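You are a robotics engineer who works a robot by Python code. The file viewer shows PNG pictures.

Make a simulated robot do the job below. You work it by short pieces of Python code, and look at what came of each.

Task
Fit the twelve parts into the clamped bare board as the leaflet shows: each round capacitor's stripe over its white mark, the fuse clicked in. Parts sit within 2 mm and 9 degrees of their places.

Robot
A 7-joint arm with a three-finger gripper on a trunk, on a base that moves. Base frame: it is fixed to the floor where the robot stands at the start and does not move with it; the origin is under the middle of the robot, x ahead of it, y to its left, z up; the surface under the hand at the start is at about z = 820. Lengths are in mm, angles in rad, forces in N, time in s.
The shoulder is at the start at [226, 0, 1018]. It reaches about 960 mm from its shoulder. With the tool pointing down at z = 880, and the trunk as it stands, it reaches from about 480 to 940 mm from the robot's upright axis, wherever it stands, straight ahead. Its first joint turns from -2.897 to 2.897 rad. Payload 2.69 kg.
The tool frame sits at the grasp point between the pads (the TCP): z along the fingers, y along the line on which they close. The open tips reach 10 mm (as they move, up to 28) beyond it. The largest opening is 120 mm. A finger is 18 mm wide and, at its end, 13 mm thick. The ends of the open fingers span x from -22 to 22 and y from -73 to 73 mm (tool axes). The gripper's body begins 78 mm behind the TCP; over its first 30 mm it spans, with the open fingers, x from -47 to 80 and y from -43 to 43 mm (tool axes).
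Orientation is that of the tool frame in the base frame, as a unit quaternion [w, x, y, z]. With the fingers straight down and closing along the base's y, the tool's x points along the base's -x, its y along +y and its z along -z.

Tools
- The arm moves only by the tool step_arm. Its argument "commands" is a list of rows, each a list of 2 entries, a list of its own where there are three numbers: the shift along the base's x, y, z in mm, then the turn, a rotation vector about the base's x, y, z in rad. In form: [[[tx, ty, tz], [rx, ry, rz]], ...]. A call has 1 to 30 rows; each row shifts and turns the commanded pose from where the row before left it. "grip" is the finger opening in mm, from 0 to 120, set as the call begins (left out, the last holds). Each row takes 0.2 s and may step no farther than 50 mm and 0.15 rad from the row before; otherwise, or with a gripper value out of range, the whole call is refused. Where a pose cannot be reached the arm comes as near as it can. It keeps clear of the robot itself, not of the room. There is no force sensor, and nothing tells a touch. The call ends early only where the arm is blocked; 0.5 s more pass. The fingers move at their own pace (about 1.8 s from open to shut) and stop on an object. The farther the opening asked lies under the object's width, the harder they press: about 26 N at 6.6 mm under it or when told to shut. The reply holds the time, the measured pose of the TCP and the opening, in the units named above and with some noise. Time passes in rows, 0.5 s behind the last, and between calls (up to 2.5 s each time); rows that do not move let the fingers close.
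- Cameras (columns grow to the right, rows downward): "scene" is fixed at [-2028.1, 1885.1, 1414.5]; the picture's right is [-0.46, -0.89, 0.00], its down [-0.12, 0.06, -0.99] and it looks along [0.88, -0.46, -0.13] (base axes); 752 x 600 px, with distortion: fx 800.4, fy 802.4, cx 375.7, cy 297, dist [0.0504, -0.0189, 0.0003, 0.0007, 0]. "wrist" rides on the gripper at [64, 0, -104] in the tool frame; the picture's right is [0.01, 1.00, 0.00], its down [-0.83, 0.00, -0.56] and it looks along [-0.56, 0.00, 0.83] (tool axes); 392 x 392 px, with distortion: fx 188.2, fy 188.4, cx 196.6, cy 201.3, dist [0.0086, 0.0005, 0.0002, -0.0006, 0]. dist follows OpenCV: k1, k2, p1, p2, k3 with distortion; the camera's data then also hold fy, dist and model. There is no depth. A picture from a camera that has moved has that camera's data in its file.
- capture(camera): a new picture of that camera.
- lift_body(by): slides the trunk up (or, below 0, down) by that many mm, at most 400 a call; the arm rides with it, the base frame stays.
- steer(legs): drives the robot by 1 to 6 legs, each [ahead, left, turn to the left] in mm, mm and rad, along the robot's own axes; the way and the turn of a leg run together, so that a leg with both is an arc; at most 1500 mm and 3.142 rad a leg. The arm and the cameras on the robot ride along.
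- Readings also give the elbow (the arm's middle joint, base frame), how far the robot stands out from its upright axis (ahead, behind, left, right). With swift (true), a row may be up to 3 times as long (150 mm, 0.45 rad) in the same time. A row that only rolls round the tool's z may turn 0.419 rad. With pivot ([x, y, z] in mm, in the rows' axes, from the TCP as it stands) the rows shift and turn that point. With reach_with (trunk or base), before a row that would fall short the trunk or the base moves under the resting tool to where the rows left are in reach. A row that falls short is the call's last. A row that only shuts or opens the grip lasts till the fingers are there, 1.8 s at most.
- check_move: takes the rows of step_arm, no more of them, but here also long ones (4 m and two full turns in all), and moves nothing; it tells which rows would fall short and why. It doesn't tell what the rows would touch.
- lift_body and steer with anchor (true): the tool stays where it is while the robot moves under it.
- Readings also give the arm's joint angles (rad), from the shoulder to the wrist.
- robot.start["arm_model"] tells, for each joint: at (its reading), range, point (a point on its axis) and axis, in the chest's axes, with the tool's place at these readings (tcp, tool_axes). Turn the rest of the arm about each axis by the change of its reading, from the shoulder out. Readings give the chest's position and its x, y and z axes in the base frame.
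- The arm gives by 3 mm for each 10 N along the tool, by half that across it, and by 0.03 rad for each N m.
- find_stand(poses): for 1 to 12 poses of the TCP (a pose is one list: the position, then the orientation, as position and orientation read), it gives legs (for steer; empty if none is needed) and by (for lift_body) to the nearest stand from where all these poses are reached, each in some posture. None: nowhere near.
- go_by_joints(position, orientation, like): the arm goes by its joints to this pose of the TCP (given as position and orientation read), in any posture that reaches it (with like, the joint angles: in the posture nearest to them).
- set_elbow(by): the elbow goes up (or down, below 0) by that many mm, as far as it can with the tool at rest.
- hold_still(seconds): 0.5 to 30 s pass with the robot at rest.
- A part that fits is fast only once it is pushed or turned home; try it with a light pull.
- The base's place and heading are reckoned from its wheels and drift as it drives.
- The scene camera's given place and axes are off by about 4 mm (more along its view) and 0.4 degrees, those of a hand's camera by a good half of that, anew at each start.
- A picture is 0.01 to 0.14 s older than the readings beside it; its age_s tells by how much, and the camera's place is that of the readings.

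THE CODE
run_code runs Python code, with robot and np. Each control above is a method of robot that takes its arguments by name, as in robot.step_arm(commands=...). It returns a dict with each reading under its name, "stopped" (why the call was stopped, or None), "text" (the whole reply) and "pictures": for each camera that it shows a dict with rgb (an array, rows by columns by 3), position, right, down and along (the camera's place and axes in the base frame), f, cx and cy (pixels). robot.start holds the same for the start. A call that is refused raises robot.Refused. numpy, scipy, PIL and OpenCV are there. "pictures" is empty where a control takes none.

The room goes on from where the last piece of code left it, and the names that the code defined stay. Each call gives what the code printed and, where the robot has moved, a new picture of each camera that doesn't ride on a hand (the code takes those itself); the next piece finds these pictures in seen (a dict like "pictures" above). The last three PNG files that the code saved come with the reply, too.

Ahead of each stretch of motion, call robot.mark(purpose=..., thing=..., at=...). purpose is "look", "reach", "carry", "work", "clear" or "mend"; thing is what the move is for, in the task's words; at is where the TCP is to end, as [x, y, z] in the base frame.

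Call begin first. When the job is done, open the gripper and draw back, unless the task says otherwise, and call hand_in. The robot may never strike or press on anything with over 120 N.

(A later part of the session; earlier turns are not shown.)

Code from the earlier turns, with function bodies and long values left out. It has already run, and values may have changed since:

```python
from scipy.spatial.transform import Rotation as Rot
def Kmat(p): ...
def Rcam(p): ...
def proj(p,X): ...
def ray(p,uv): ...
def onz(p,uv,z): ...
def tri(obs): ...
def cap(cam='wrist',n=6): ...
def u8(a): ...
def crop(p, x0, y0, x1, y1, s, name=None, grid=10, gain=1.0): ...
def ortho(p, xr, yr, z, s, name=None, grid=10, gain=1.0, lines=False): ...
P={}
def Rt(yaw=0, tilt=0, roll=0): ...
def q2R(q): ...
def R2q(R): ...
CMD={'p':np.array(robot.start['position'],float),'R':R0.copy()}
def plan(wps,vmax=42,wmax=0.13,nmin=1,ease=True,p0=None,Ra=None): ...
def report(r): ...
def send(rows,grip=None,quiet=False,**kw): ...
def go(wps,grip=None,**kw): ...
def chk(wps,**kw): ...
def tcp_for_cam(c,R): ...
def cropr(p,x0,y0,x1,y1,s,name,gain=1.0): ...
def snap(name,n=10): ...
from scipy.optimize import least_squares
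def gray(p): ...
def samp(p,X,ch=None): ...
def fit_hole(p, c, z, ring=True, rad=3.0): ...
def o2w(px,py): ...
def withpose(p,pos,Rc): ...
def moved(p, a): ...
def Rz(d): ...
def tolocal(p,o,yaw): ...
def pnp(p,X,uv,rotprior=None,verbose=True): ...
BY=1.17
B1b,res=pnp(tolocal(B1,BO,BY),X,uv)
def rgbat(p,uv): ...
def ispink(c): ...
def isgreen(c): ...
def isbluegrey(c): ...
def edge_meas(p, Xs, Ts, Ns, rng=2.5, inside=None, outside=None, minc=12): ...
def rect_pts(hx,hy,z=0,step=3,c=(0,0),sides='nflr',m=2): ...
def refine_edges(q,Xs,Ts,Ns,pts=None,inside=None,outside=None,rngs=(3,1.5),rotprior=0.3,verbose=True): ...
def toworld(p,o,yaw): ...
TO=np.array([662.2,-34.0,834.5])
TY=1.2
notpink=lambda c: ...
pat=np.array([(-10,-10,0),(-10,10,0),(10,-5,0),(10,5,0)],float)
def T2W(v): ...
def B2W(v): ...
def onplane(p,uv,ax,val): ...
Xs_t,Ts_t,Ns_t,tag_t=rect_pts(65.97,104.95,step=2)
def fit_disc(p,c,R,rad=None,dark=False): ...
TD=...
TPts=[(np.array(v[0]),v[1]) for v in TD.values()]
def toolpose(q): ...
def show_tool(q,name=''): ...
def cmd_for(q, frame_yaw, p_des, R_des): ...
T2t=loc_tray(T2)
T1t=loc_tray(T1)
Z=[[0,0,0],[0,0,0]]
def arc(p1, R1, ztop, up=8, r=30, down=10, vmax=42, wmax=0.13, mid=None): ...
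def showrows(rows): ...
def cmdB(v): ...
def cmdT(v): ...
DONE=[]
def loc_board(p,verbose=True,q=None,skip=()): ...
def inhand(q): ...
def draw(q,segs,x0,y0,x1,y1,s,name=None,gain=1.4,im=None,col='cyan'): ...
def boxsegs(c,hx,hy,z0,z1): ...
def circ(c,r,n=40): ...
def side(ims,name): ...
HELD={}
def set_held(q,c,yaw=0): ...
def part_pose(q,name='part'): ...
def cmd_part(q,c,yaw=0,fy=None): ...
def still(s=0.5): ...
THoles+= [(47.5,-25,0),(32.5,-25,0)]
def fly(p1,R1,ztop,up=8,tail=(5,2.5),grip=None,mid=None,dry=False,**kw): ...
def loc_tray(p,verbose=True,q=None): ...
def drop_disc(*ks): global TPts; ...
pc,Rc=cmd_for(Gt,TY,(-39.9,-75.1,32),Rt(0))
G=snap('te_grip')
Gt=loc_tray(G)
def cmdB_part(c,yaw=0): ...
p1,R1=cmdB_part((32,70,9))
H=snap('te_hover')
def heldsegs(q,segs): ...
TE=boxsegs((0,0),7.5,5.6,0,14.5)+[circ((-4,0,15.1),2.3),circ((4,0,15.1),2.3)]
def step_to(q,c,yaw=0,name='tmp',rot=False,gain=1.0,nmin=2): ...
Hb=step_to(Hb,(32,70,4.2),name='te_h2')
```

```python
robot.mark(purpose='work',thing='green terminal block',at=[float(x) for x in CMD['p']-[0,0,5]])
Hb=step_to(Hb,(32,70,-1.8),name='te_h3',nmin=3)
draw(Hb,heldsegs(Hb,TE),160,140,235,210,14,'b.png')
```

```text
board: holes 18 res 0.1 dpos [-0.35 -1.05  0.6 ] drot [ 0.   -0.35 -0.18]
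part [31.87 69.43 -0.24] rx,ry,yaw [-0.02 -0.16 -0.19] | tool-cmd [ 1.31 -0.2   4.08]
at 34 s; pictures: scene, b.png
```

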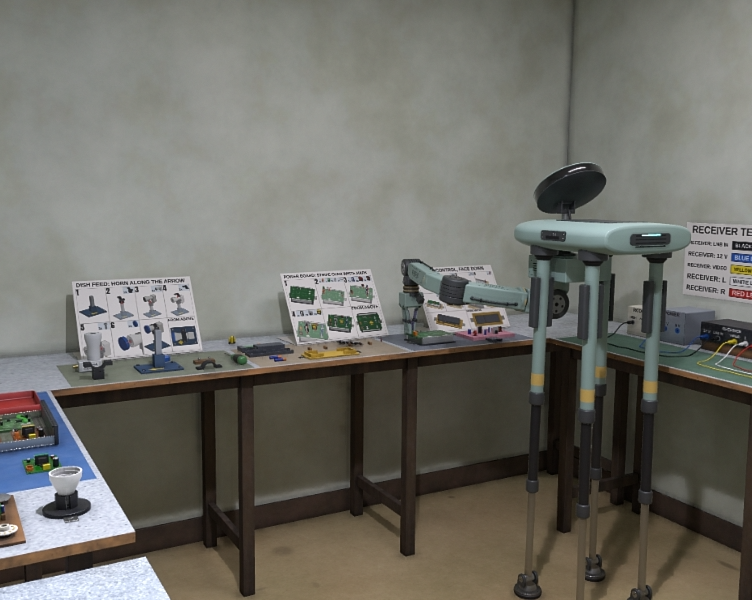

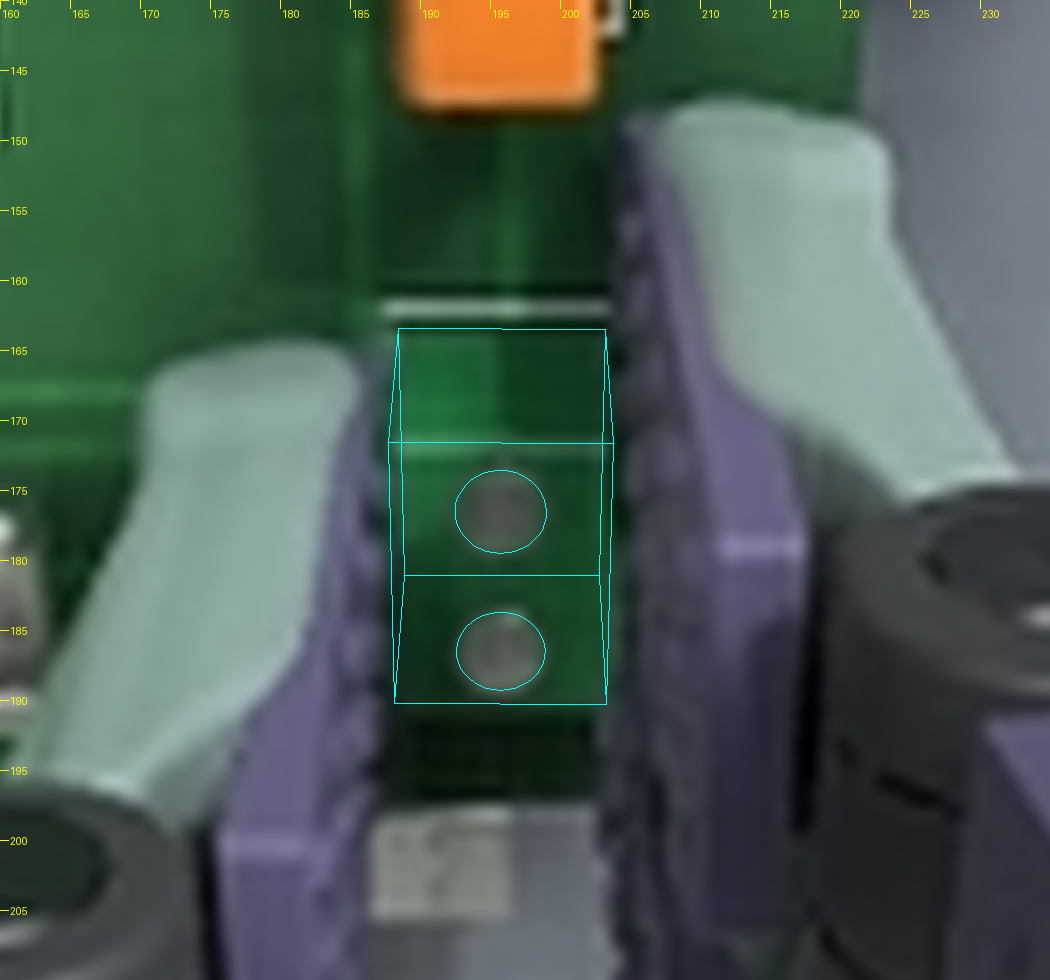

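```python
robot.mark(purpose='clear',thing='green terminal block',at=[float(x) for x in CMD['p']+[0,0,25]])
r=send([Z],grip=20)
H=snap('te_open');TEo=loc_board(H);show_tool(TEo)
draw(TEo,[s+[32,70,0] for s in TE],110,140,235,210,12,'b.png')
DONE.append('term');THoles+=[(-44,-75,0),(-36,-75,0)]
OFFB=np.array([1.2,-0.2,2.6]);OFFT=np.array([1.3,-2.0,3.3])
robot.mark(purpose='reach',thing='grey header',at=[float(x) for x in cmdT((40,30.1,31))])
r=fly(cmdT((40,30.1,45)),Rt(TY-90),913,up=15)
G=snap('hd_h');Gt=loc_tray(G);show_tool(Gt)
crop(G,0,0,392,300,4,'a.png',grid=20,gain=1.2)
draw(Gt,boxsegs((40,30.1),4,10,0,11),160,130,235,210,14,'c.png')
```

```text
t 35.1 pos [686.8, 309.0, 880.3] err [1.  1.2 2.3] rot err deg [-0.09  0.08 -0.02] gap 20.5 stop None
  q [-1.377, 1.7, 1.454, 1.553, -1.698, -1.689, -0.209] elbow [329.7, 341.6, 1069.0] base [1.3, -1.2, -0.001] chest [125.4, -0.2, 1019.3]
board: holes 15 res 0.11 dpos [-0.29 -1.08  0.6 ] drot [-0.   -0.32 -0.19]
 tool [32.93 69.34 31.27] tip [33.03 69.37  3.27] rx,ry,yaw [ 0.07 -0.21 -0.33]
18 [[686, 308, 893], [686, 301, 909], [687, 277, 913], [688, 253, 913], [689, 229, 913], [691, 206, 913], [692, 182, 913], [693, 158, 913], [694, 134, 913], [695, 110, 913], [696, 86, 913], [697, 62, 913], [698, 38, 913], [700, 14, 912], [700, -1, 895], [700, -1, 884], [700, -1, 879], [700, -1, 876]]
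t 39.0 pos [699.5, 0.6, 877.3] err [-0.7  1.7  1.1] rot err deg [-0.16  0.16 -0.07] gap 20.5 stop None
  q [-0.942, 1.67, 1.398, 1.869, -1.723, -1.705, 0.606] elbow [462.1, 268.7, 1059.8] base [1.3, -1.2, -0.001] chest [125.4, -0.2, 1018.8]
tray: edges 141 holes 5 discs 1 res 0.23 dpos [ 2.62 -1.8   0.97] drot [-0.16 -0.12  0.03] tool-cmd [ 1.45 -1.53  4.3 ]
 tool [40.15 30.57 46.  ] tip [40.15 30.44 18.  ] rx,ry,yaw [ 2.000e-02 -2.600e-01 -9.014e+01]
at 39 s; pictures: scene, b.png, a.png, c.png
```

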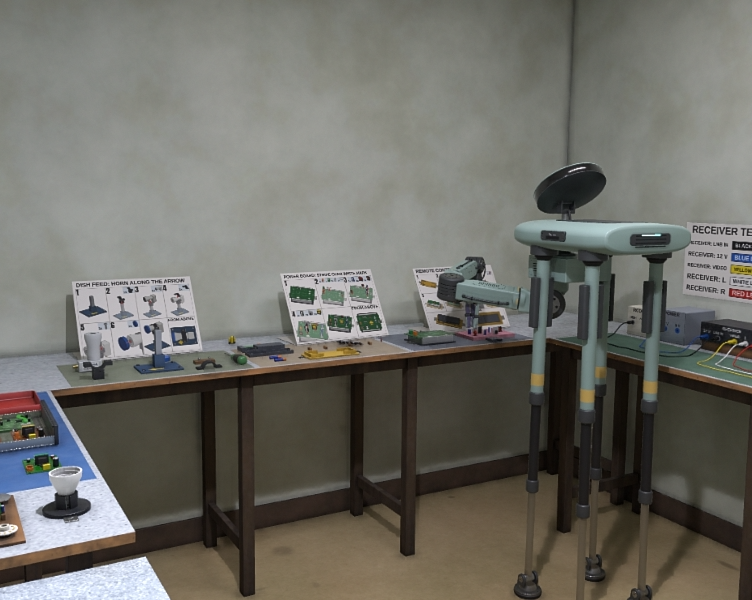

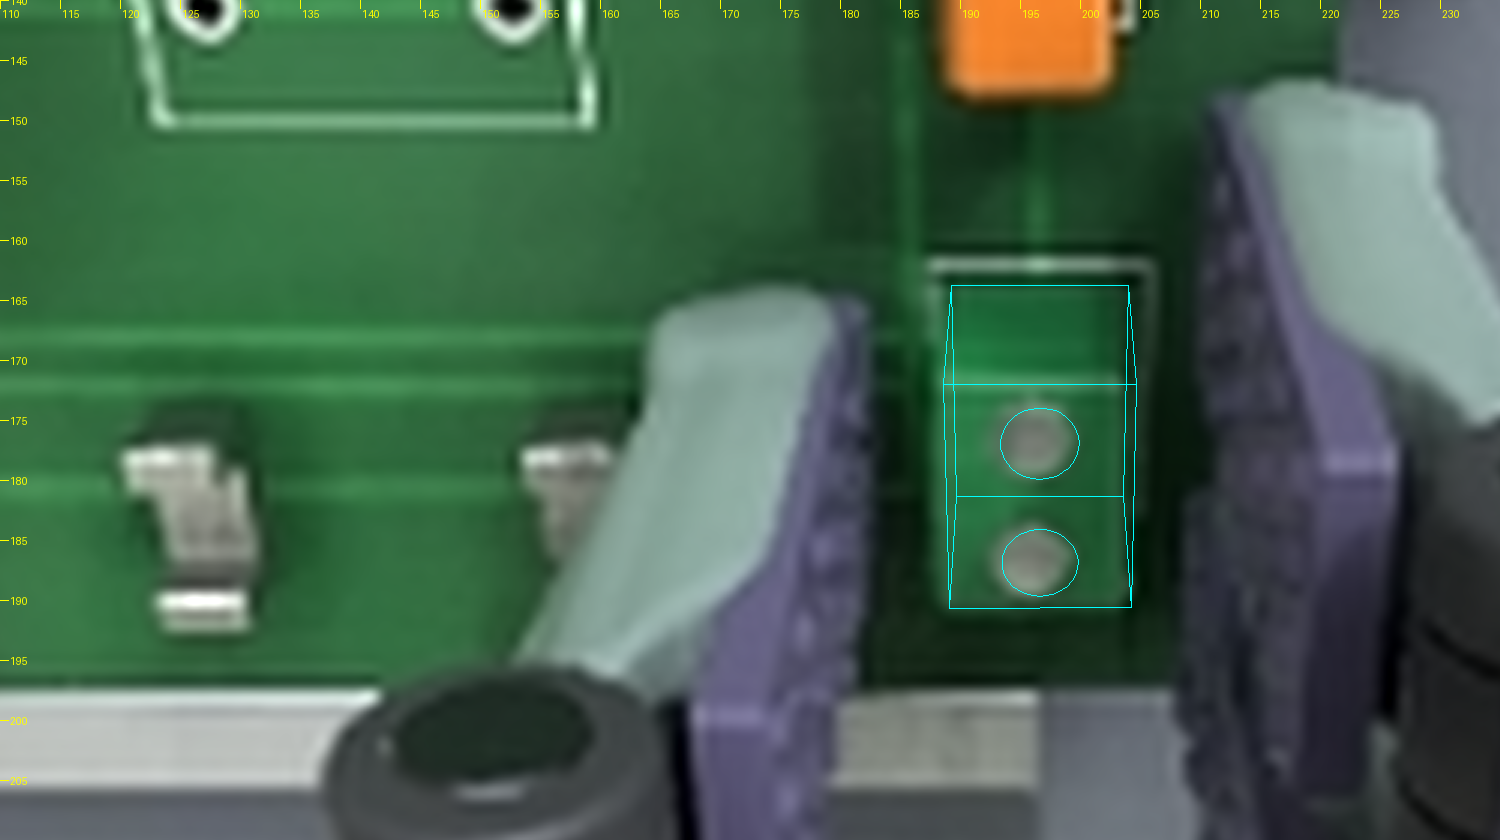

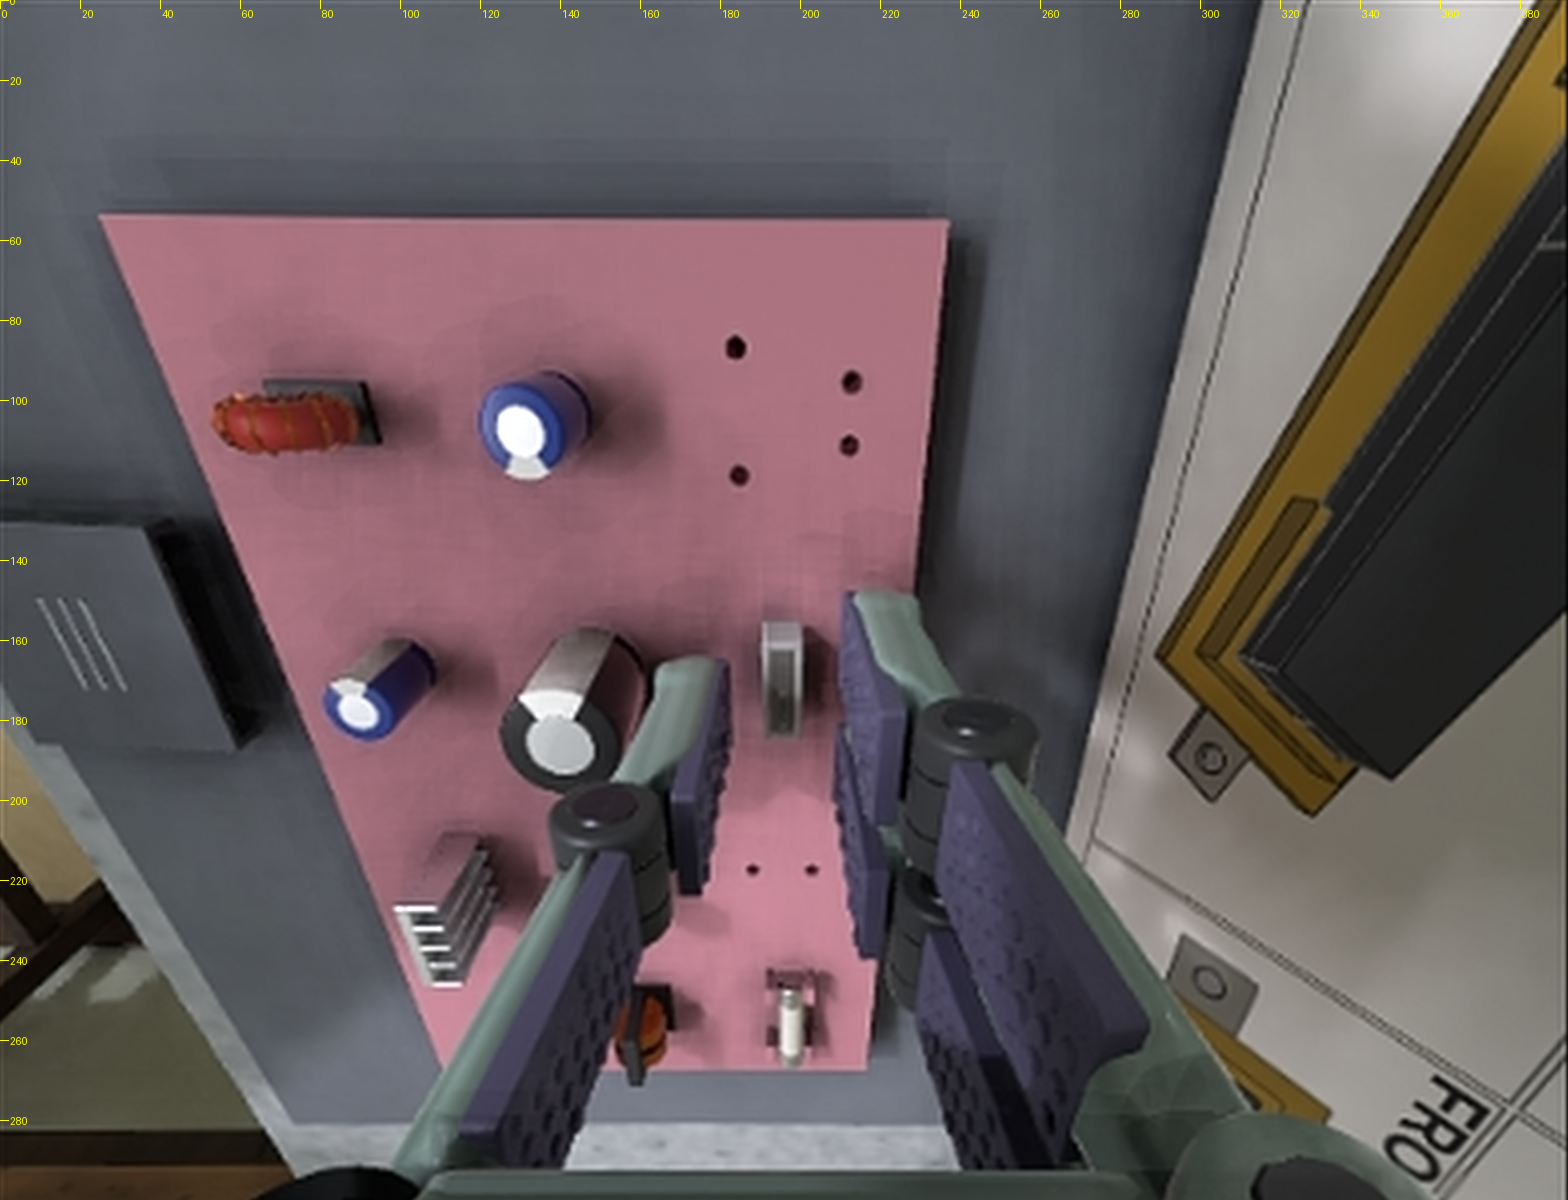

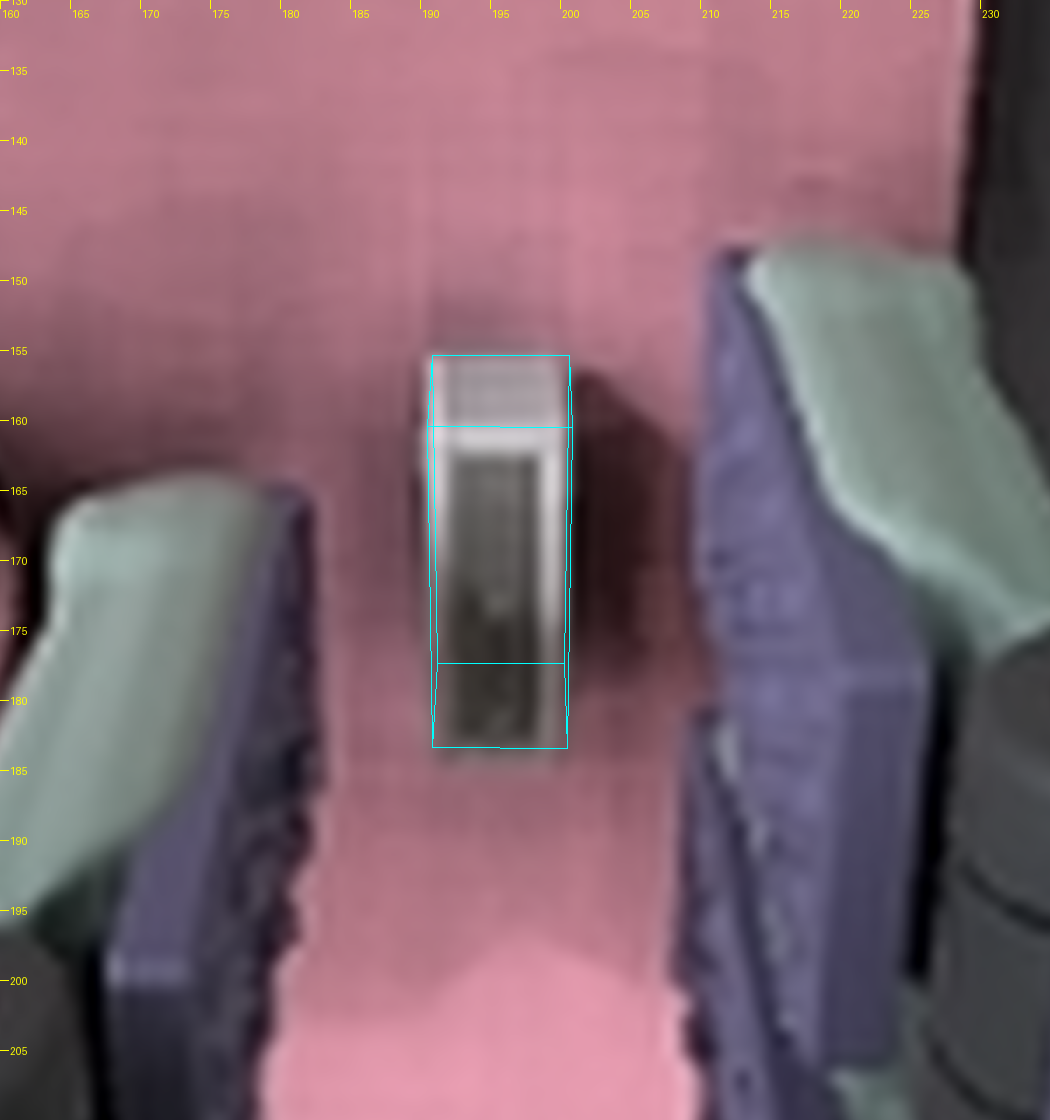

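```python
THoles[:4]=[tuple(x) for x in pat+[41.9,78,0]]
pc,Rc=cmd_for(Gt,TY,(40,30.1,31.3),Rt(-90))
r=go([(pc,CMD['R'])],vmax=9)
r=send([Z],grip=0)
G=snap('hd_grip');Gt=loc_tray(G);p_,R_=show_tool(Gt)
draw(Gt,boxsegs((p_[0],30.1),4,10,0,11),170,150,225,205,18,'b.png')
```

```text
t 40.1 pos [699.1, -0.3, 864.6] err [-1.   1.3  3.1] rot err deg [-0.25  0.24 -0.07] gap 20.5 stop None
  q [-0.946, 1.648, 1.419, 1.88, -1.696, -1.689, 0.602] elbow [464.6, 272.4, 1049.9] base [1.3, -1.2, -0.001] chest [125.4, -0.2, 1018.8]
t 41.1 pos [699.2, -0.2, 864.5] err [-0.9  1.4  3. ] rot err deg [-0.25  0.24 -0.07] gap 8.0 stop None
  q [-0.946, 1.648, 1.419, 1.88, -1.696, -1.689, 0.602] elbow [464.6, 272.4, 1049.9] base [1.3, -1.2, -0.001] chest [125.4, -0.2, 1018.8]
tray: edges 102 holes 1 discs 1 res 0.11 dpos [ 2.75 -2.56  2.23] drot [-0.07 -0.04 -0.14] tool-cmd [ 1.87 -0.95  3.73]
 tool [40.42 30.68 30.73] tip [40.37 30.53  2.73] rx,ry,yaw [ -0.11  -0.32 -90.1 ]
at 41 s; pictures: scene, b.png
```

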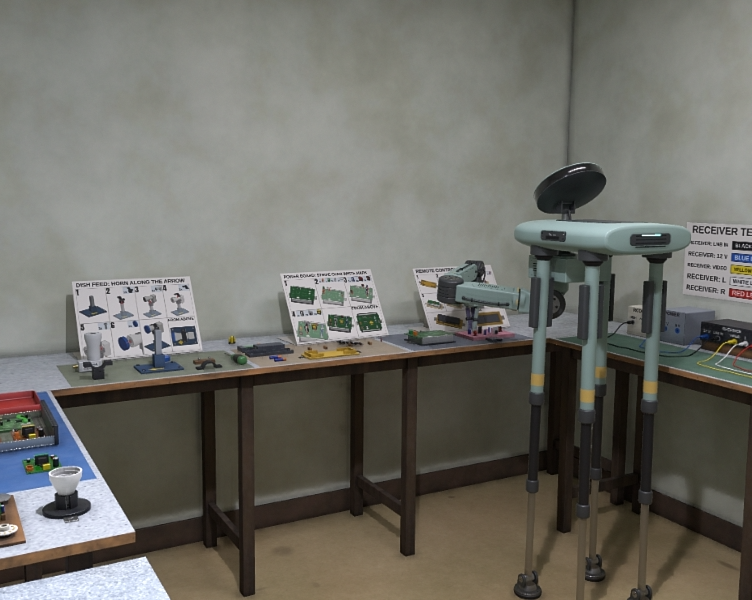

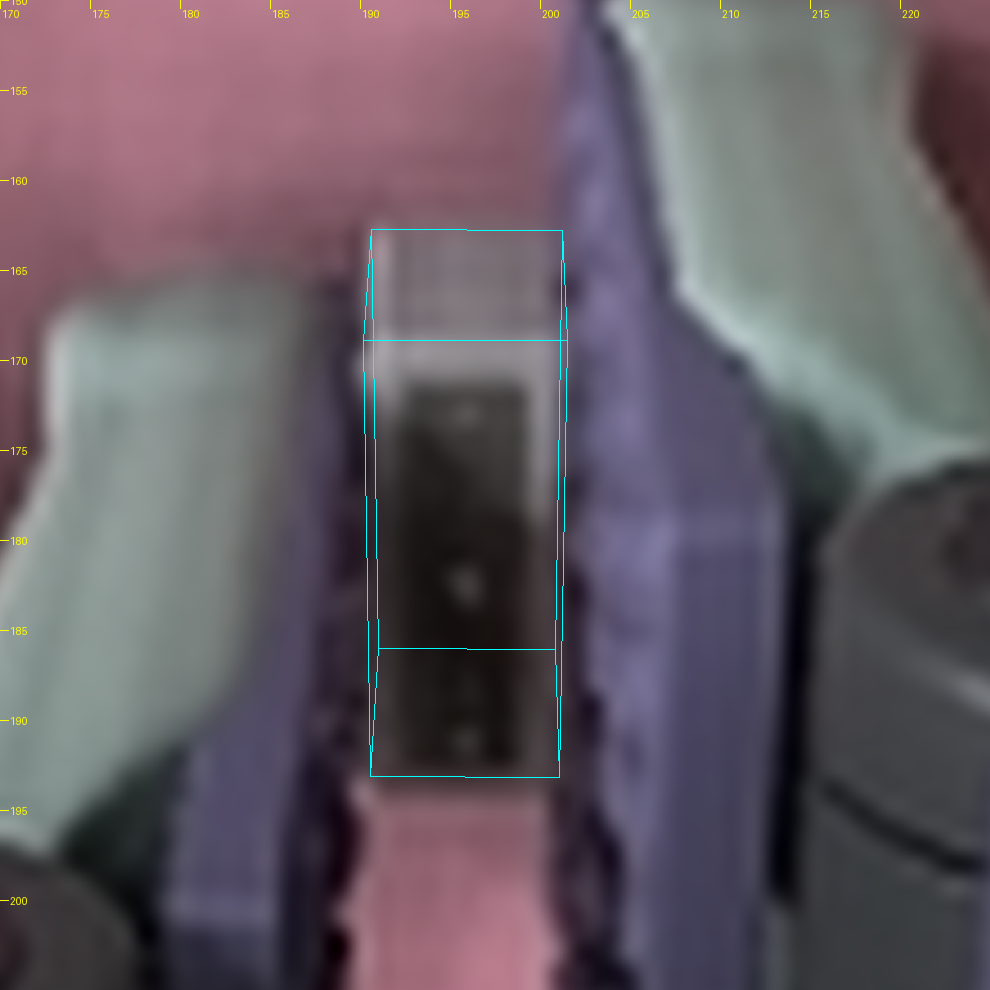

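```python
set_held(Gt,(40.33,30.0,0),-90.1)
HD=boxsegs((0,0),10,4,0,11)
p1,R1=cmdB_part((0,-77,9))
robot.mark(purpose='carry',thing='grey header',at=[float(x) for x in p1-[0,0,9]])
r=fly(p1,R1,910,up=9)
H=snap('hd_hover');Hb=loc_board(H);c,Rp=part_pose(Hb)
draw(Hb,heldsegs(Hb,HD),160,140,235,210,14,'b.png')
```

```text
held [-5.100e-01 -3.000e-02  3.073e+01]
18 [[700, -2, 870], [700, -2, 890], [697, 9, 907], [694, 22, 910], [690, 34, 910], [687, 47, 910], [683, 59, 910], [680, 72, 910], [676, 84, 910], [673, 97, 910], [669, 110, 910], [666, 122, 910], [662, 135, 910], [659, 147, 908], [656, 157, 903], [655, 161, 895], [655, 161, 890], [655, 161, 888]]
t 45.0 pos [654.1, 162.5, 889.6] err [-1.2  1.6  1.7] rot err deg [ 0.22 -0.02 -0.14] gap 8.0 stop None
  q [-1.349, 1.756, 1.417, 1.927, -1.794, -1.641, -0.618] elbow [340.7, 338.4, 1091.1] base [1.3, -1.2, -0.001] chest [124.6, 0.5, 1018.0]
board: holes 13 res 0.05 dpos [-0.14 -2.21  1.24] drot [ 0.07 -0.18 -0.14]
part [ -1.18 -76.42  10.42] rx,ry,yaw [ 0.25 -0.27 -0.33] | tool-cmd [-0.13  0.25  4.01]
at 45 s; pictures: scene, b.png
```

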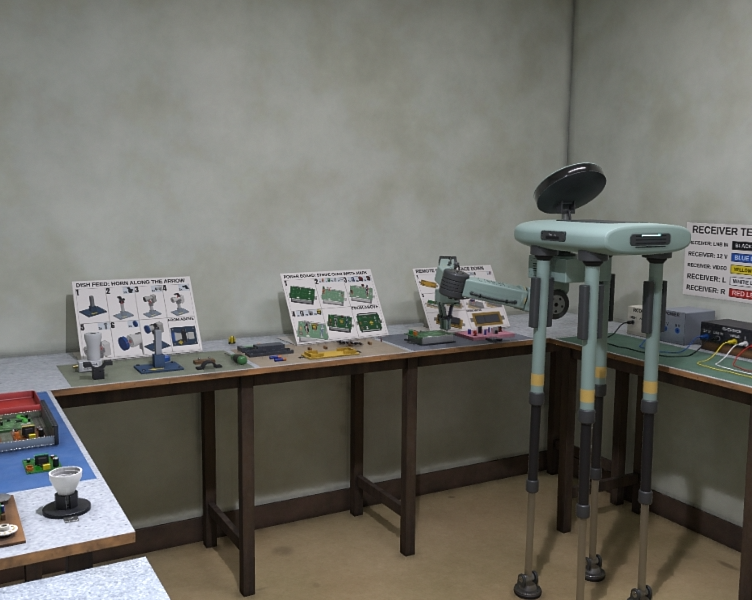

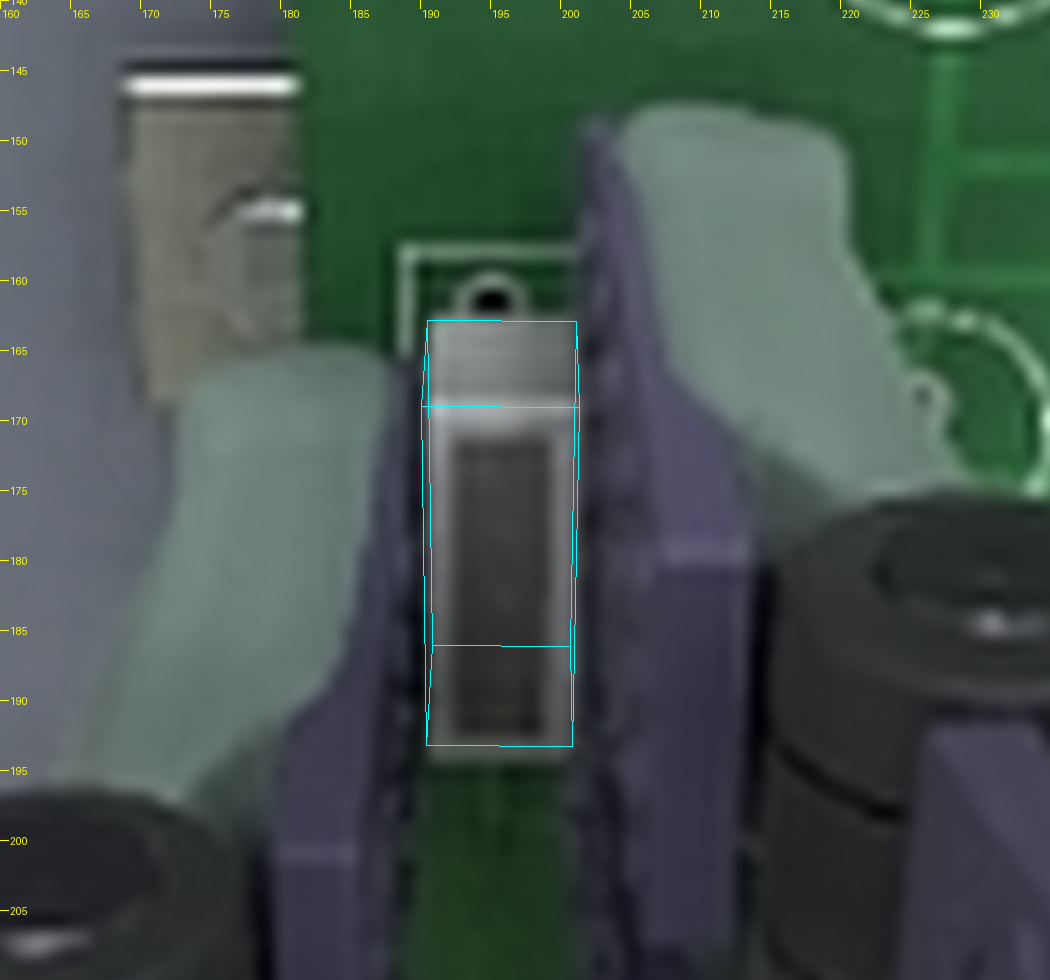

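```python
def insert(Hb,c,yaw,name,thing,tol=0.8,zpin=4.8,gain=0.7):
    Hb=step_to(Hb,(c[0],c[1],zpin),yaw,name=name+'_h2',gain=gain,rot=True)
    p,R=toolpose(Hb); e=(p+R@HELD['p'])[:2]-c
    if np.abs(e).max()>tol: print('not lined up',e); return Hb
    robot.mark(purpose='work',thing=thing,at=[float(x) for x in CMD['p']-[0,0,zpin]])
    return step_to(Hb,(c[0],c[1],-1.8),yaw,name=name+'_h3',nmin=3,gain=0.7)
Hb=insert(Hb,(0,-77),0,'hd','grey header')
draw(Hb,heldsegs(Hb,HD),160,140,235,210,14,'b.png')
```

```text
board: holes 12 res 0.03 dpos [-0.84 -0.74 -0.18] drot [ 0.08 -0.23 -0.11]
part [ -0.8  -77.26   5.11] rx,ry,yaw [-0.19 -0.1   0.15] | tool-cmd [-0.59 -0.04  4.33]
not lined up [-0.80054366 -0.25535905]
at 46 s; pictures: scene, b.png
```

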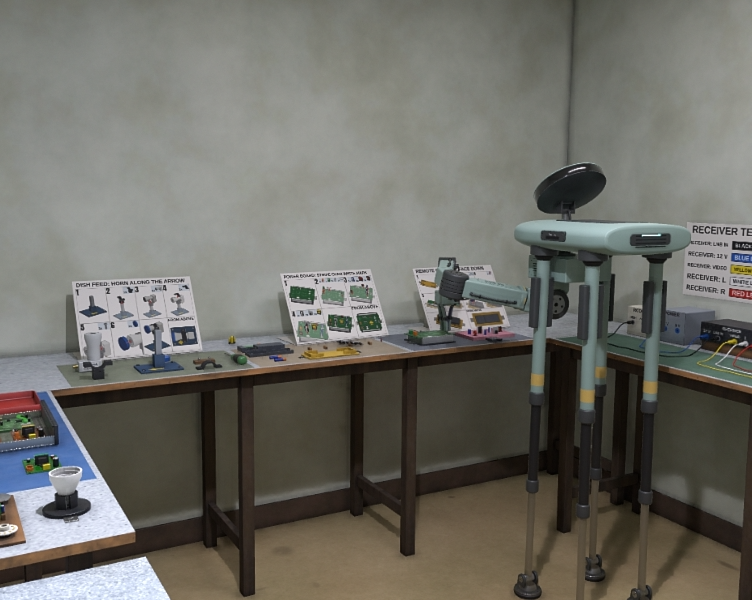

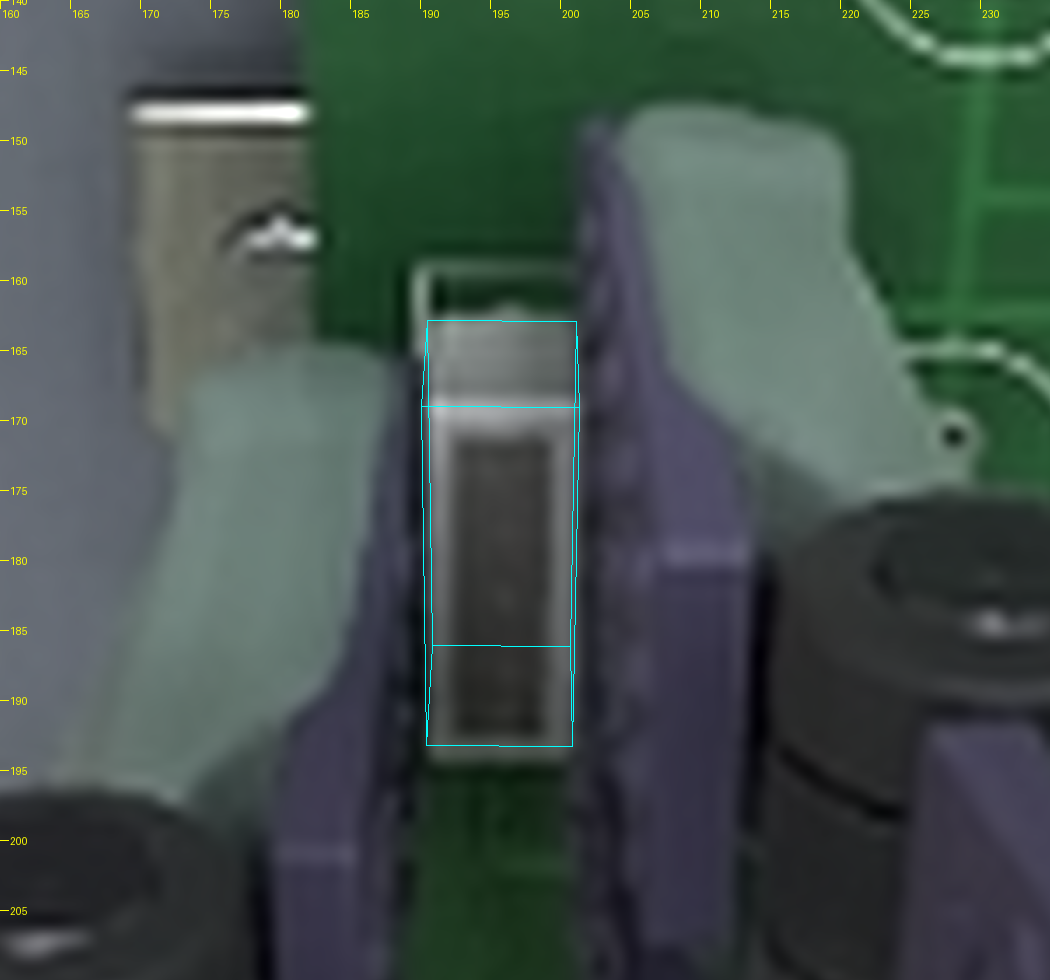

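```python
def push(q,c,yaw,name,thing,over=1.8,gain=0.9):
    pc,Rc=cmd_part(q,(c[0],c[1],-over),yaw); d=pc-CMD['p']
    robot.mark(purpose='work',thing=thing,at=[float(x) for x in CMD['p']+d+[0,0,over]])
    z=float(d[2])
    rows=[[[float(d[0]*gain),float(d[1]*gain),-1.0],[0,0,0]],[[0,0,(z+1)/2],[0,0,0]],[[0,0,(z+1)/2],[0,0,0]],Z]
    r=send(rows,quiet=True)
    H=snap(name);Hb=loc_board(H);part_pose(Hb); return Hb
def insert(Hb,c,yaw,name,thing,tol=1.2,zpin=5.2,gain=0.8):
    Hb=step_to(Hb,(c[0],c[1],zpin),yaw,name=name+'_h2',gain=gain,rot=True)
    p,R=toolpose(Hb); e=(p+R@HELD['p'])[:2]-c
    if np.abs(e).max()>tol: print('not lined up',e); return Hb
    return push(Hb,c,yaw,name+'_h3',thing)
Hb=push(Hb,(0,-77),0,'hd_h3','grey header')
draw(Hb,heldsegs(Hb,HD),160,140,235,210,14,'b.png')
```

```text
board: holes 12 res 0.07 dpos [-0.23 -0.33 -0.46] drot [ 0.13 -0.31 -0.22]
part [  0.38 -76.39  -0.49] rx,ry,yaw [-0.01 -0.34  0.17] | tool-cmd [-0.31  0.58  5.63]
at 47 s; pictures: scene, b.png
```

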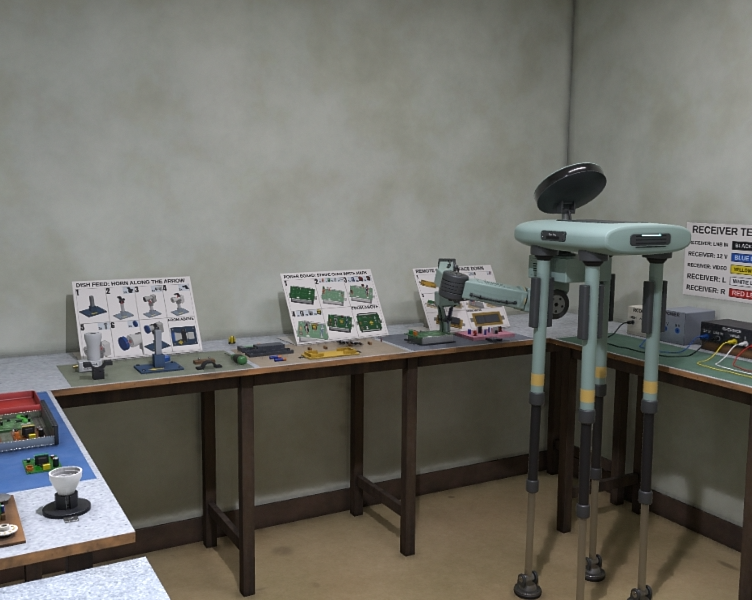

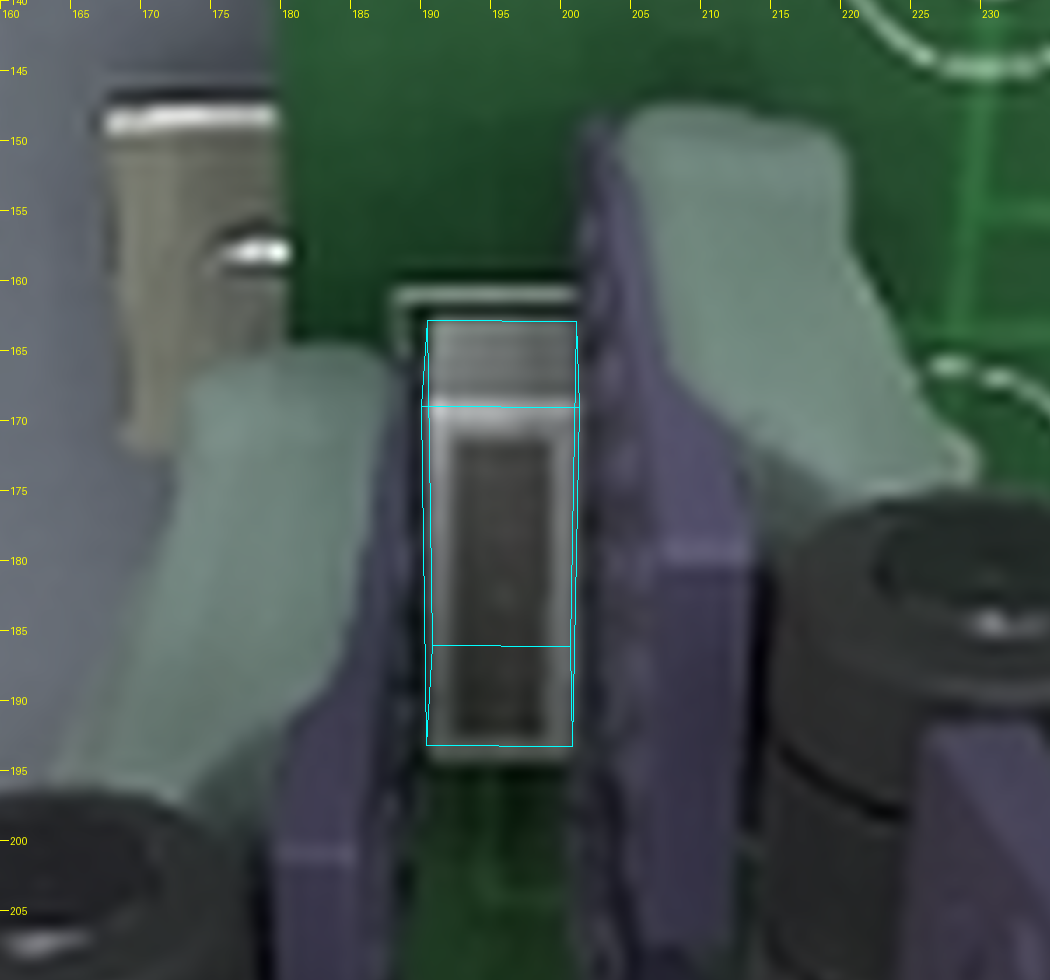

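```python
for nm,u1,u2 in [('near tip',(214.6,173.0),(124,177.2)),('far tip',(214.2,186.6),(127,192.6)),('band',(214,184),(126.8,190.1)),('near tip2',(243.2,172.3),(157.2,177.1))]:
    print(nm,tri([(B1b,u1),(TEo,u2)]))
Tte=loc_tray(P['te_h']);Thd=loc_tray(P['hd_h']);Tor=loc_tray(P['or_pre'])
side([crop(Tte,175,225,220,252,17,grid=5,gain=1.3),crop(Thd,183,236,213,272,20,grid=5,gain=1.3)],'a.png')
crop(Tor,95,160,160,195,22,'b.png',grid=5,gain=1.1)
def frac(q,c,w=22,s=16,gain=1.3):
    u=proj(q,c)[0]; return crop(q,int(u[0]-w),int(u[1]-w*.6),int(u[0]+w),int(u[1]+w*.6),s,grid=5,gain=gain)
side([frac(Hb,(39,28,5)),frac(loc_board(P['hd_hover']),(39,28,5))],'c.png')
```

```text
near tip (array([32.30071368, 15.42587745,  6.65199752]), [array([0.01, 0.11]), array([-0.01, -0.13])])
far tip (array([45.17744868, 15.38291996,  7.88302168]), [array([0., 0.]), array([-0., -0.])])
band (array([43.33059634, 15.24815056,  6.76569602]), [array([0.02, 0.23]), array([-0.02, -0.26])])
near tip2 (array([32.05347924, 40.40744939,  6.95786148]), [array([0.  , 0.12]), array([-0.01, -0.14])])
tray: edges 160 holes 1 discs 3 res 0.08 dpos [ 1.04 -2.24  1.4 ] drot [ 0.04 -0.15 -0.15] tool-cmd [ 1.06 -2.85  3.66]
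tray: edges 141 holes 5 discs 1 res 0.14 dpos [ 3.06 -1.66  0.89] drot [-0.19  0.    0.05] tool-cmd [ 1.69 -1.46  4.26]
tray: edges 65 holes 4 discs 4 res 0.07 dpos [ 0.86 -3.27  1.58] drot [ 0.11 -0.14 -0.08] tool-cmd [ 0.88 -1.73  3.58]
board: holes 13 res 0.05 dpos [-0.14 -2.21  1.24] drot [ 0.07 -0.18 -0.14]
at 47 s; pictures: a.png, b.png, c.png
```

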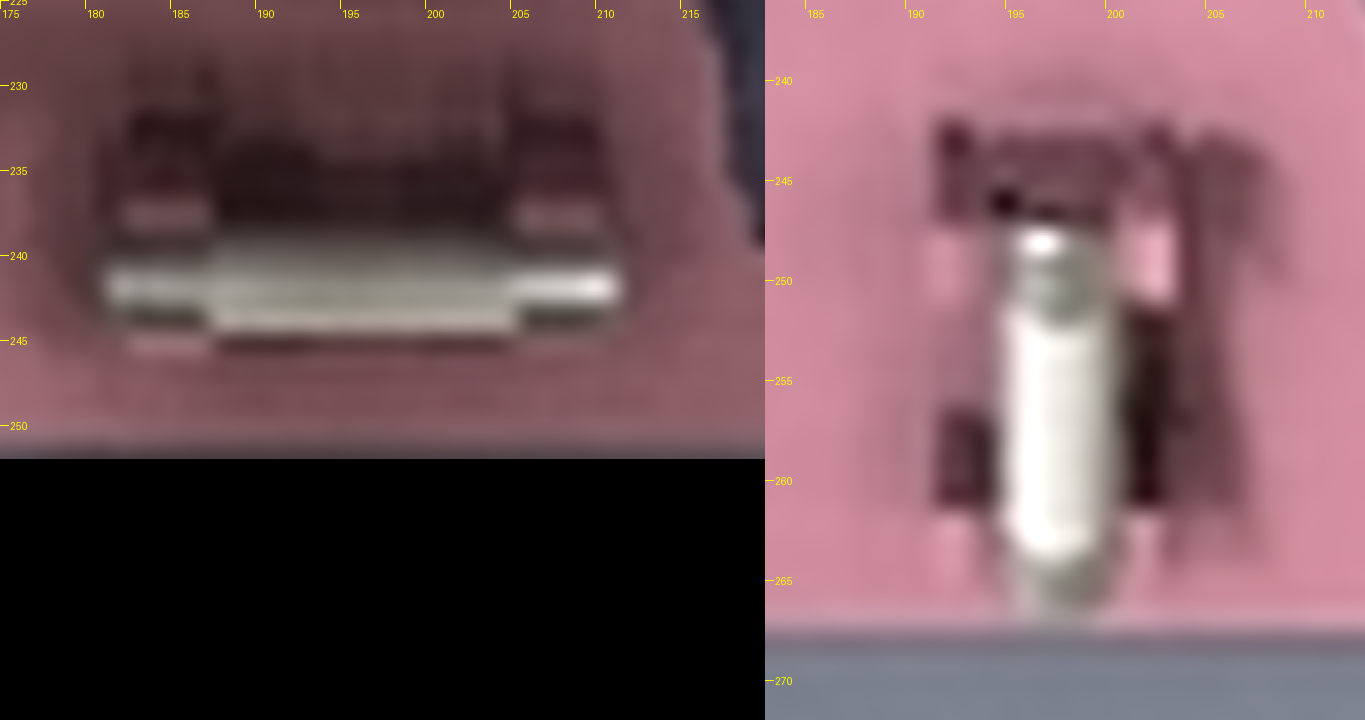

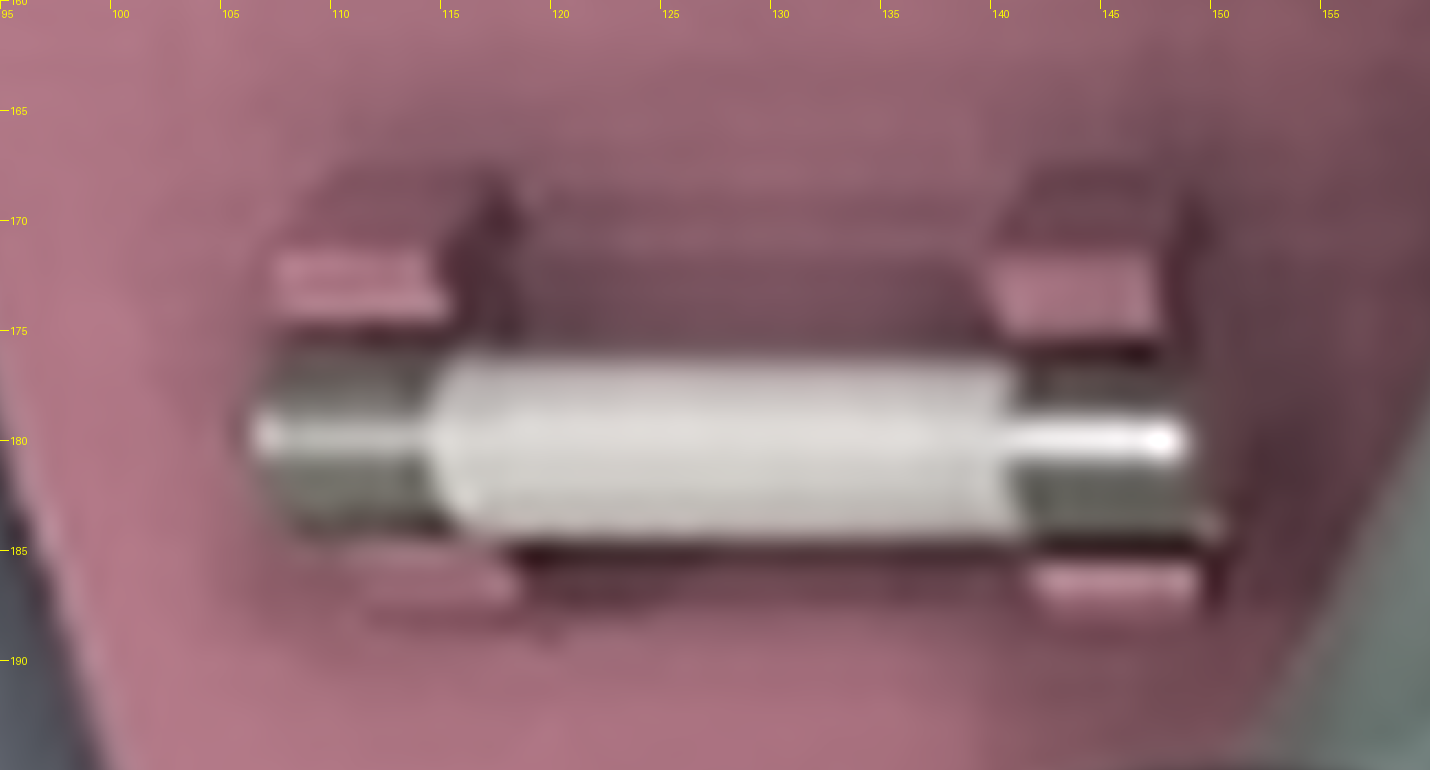

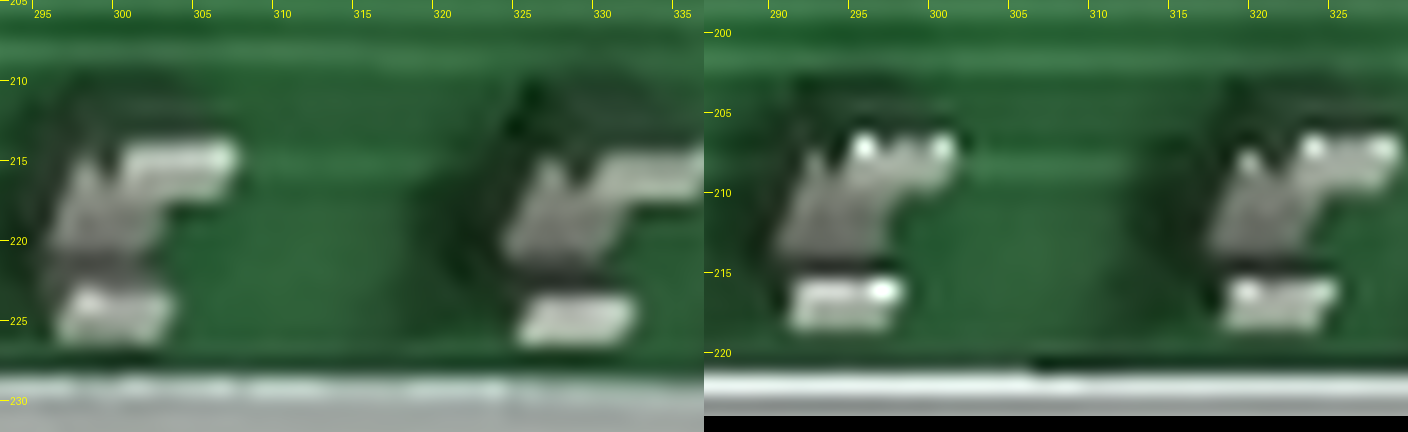

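```python
print('post',tri([(Tor,(144,173.5)),(T2t,(155.5,156)),(Tte,(207.6,237.7)),(Thd,(192.6,249.3))]))
print('post2',tri([(Tor,(111.4,173.1)),(T2t,(128.6,156)),(Tte,(184.8,237.7))]))
print('post far',tri([(Tor,(145.7,186.7)),(T2t,(156.8,167.4)),(Tte,(207.5,245.2)),(Thd,(202.3,249.3))]))
print('fuse',tri([(Tor,(128.3,180.6)),(T2t,(142.5,162.3)),(Tte,(196.3,241.8)),(T1t,(137,186.5))]))
Hh=loc_board(P['hd_hover'])
for nm,o in [('near wing',[(B1b,(214.6,174.0)),(TEo,(124.3,179)),(Hb,(303.9,215.6)),(Hh,(298,208.2))]),('far wing',[(B1b,(214.1,185)),(TEo,(126.9,191)),(Hb,(300,224.9)),(Hh,(294.7,217))]),('near wing2',[(B1b,(242.8,173.6)),(Hb,(333.3,216)),(Hh,(326,208.2))]),('far wing2',[(B1b,(241.5,184.3)),(Hb,(329,224.9)),(Hh,(321.9,217))]),('base',[(B1b,(214.1,179.3)),(TEo,(127.2,183.5)),(Hb,(299.8,218.5)),(Hh,(294,211.3))])]:
    print(nm,tri(o))
def cyl_y(c,r,h):
    c=np.array(c,float);a=np.linspace(0,2*np.pi,30)
    return [c+np.c_[r*np.cos(a),0*a+s,r*np.sin(a)] for s in (-h,-h+6,h-6,h)]
segs=cyl_y((42,-75,7.5),3.15,16)
side([draw(Tor,segs,100,160,155,195,14),draw(Tte,segs,175,225,220,252,16)],'a.png')
cropr(P['L2'],175,118,225,150,26,'b.png',1.2)
cropr(P['L1'],235,45,280,85,26,'c.png',1.2)
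```

```text
post (array([ 36.57109967, -63.12267194,   7.4860316 ]), [array([-0.33,  0.02]), array([-0.08,  0.23]), array([0.14, 0.03]), array([-0.17, -0.23])])
post2 (array([ 36.45803167, -86.91037965,   7.52749934]), [array([-0.03,  0.04]), array([-0.15,  0.08]), array([ 0.14, -0.11])])
post far (array([ 47.28704369, -63.02884664,   7.86884624]), [array([ 0.05, -0.29]), array([0.06, 0.28]), array([-0.06,  0.01]), array([-0.06,  0.03])])
fuse (array([ 41.85082795, -75.17001329,   8.39894015]), [array([ 0.08, -0.27]), array([-0.  , -0.04]), array([-0.13,  0.13]), array([0.08, 0.1 ])])
board: holes 13 res 0.05 dpos [-0.14 -2.21  1.24] drot [ 0.07 -0.18 -0.14]
near wing (array([33.47065153, 15.45228041,  7.18070321]), [array([0.04, 0.59]), array([-0.16, -0.21]), array([-0.  , -0.31]), array([ 0.09, -0.11])])
far wing (array([43.88978682, 15.36665899,  7.35234878]), [array([0.08, 0.08]), array([-0.05, -0.16]), array([-0.03, -0.19]), array([-0.02,  0.23])])
near wing2 (array([33.07013647, 39.84959938,  7.85902228]), [array([-0.16,  0.34]), array([ 0.23, -0.3 ]), array([-0.02, -0.03])])
far wing2 (array([43.22346571, 40.00850725,  7.96349887]), [array([ 0.03, -0.08]), array([-0.1 , -0.01]), array([0.06, 0.09])])
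base (array([39.75621214, 15.38510148,  3.65044642]), [array([-0.09, -0.17]), array([0.02, 0.39]), array([-0.21, -0.14]), array([ 0.28, -0.03])])
at 47 s; pictures: a.png, b.png, c.png
```

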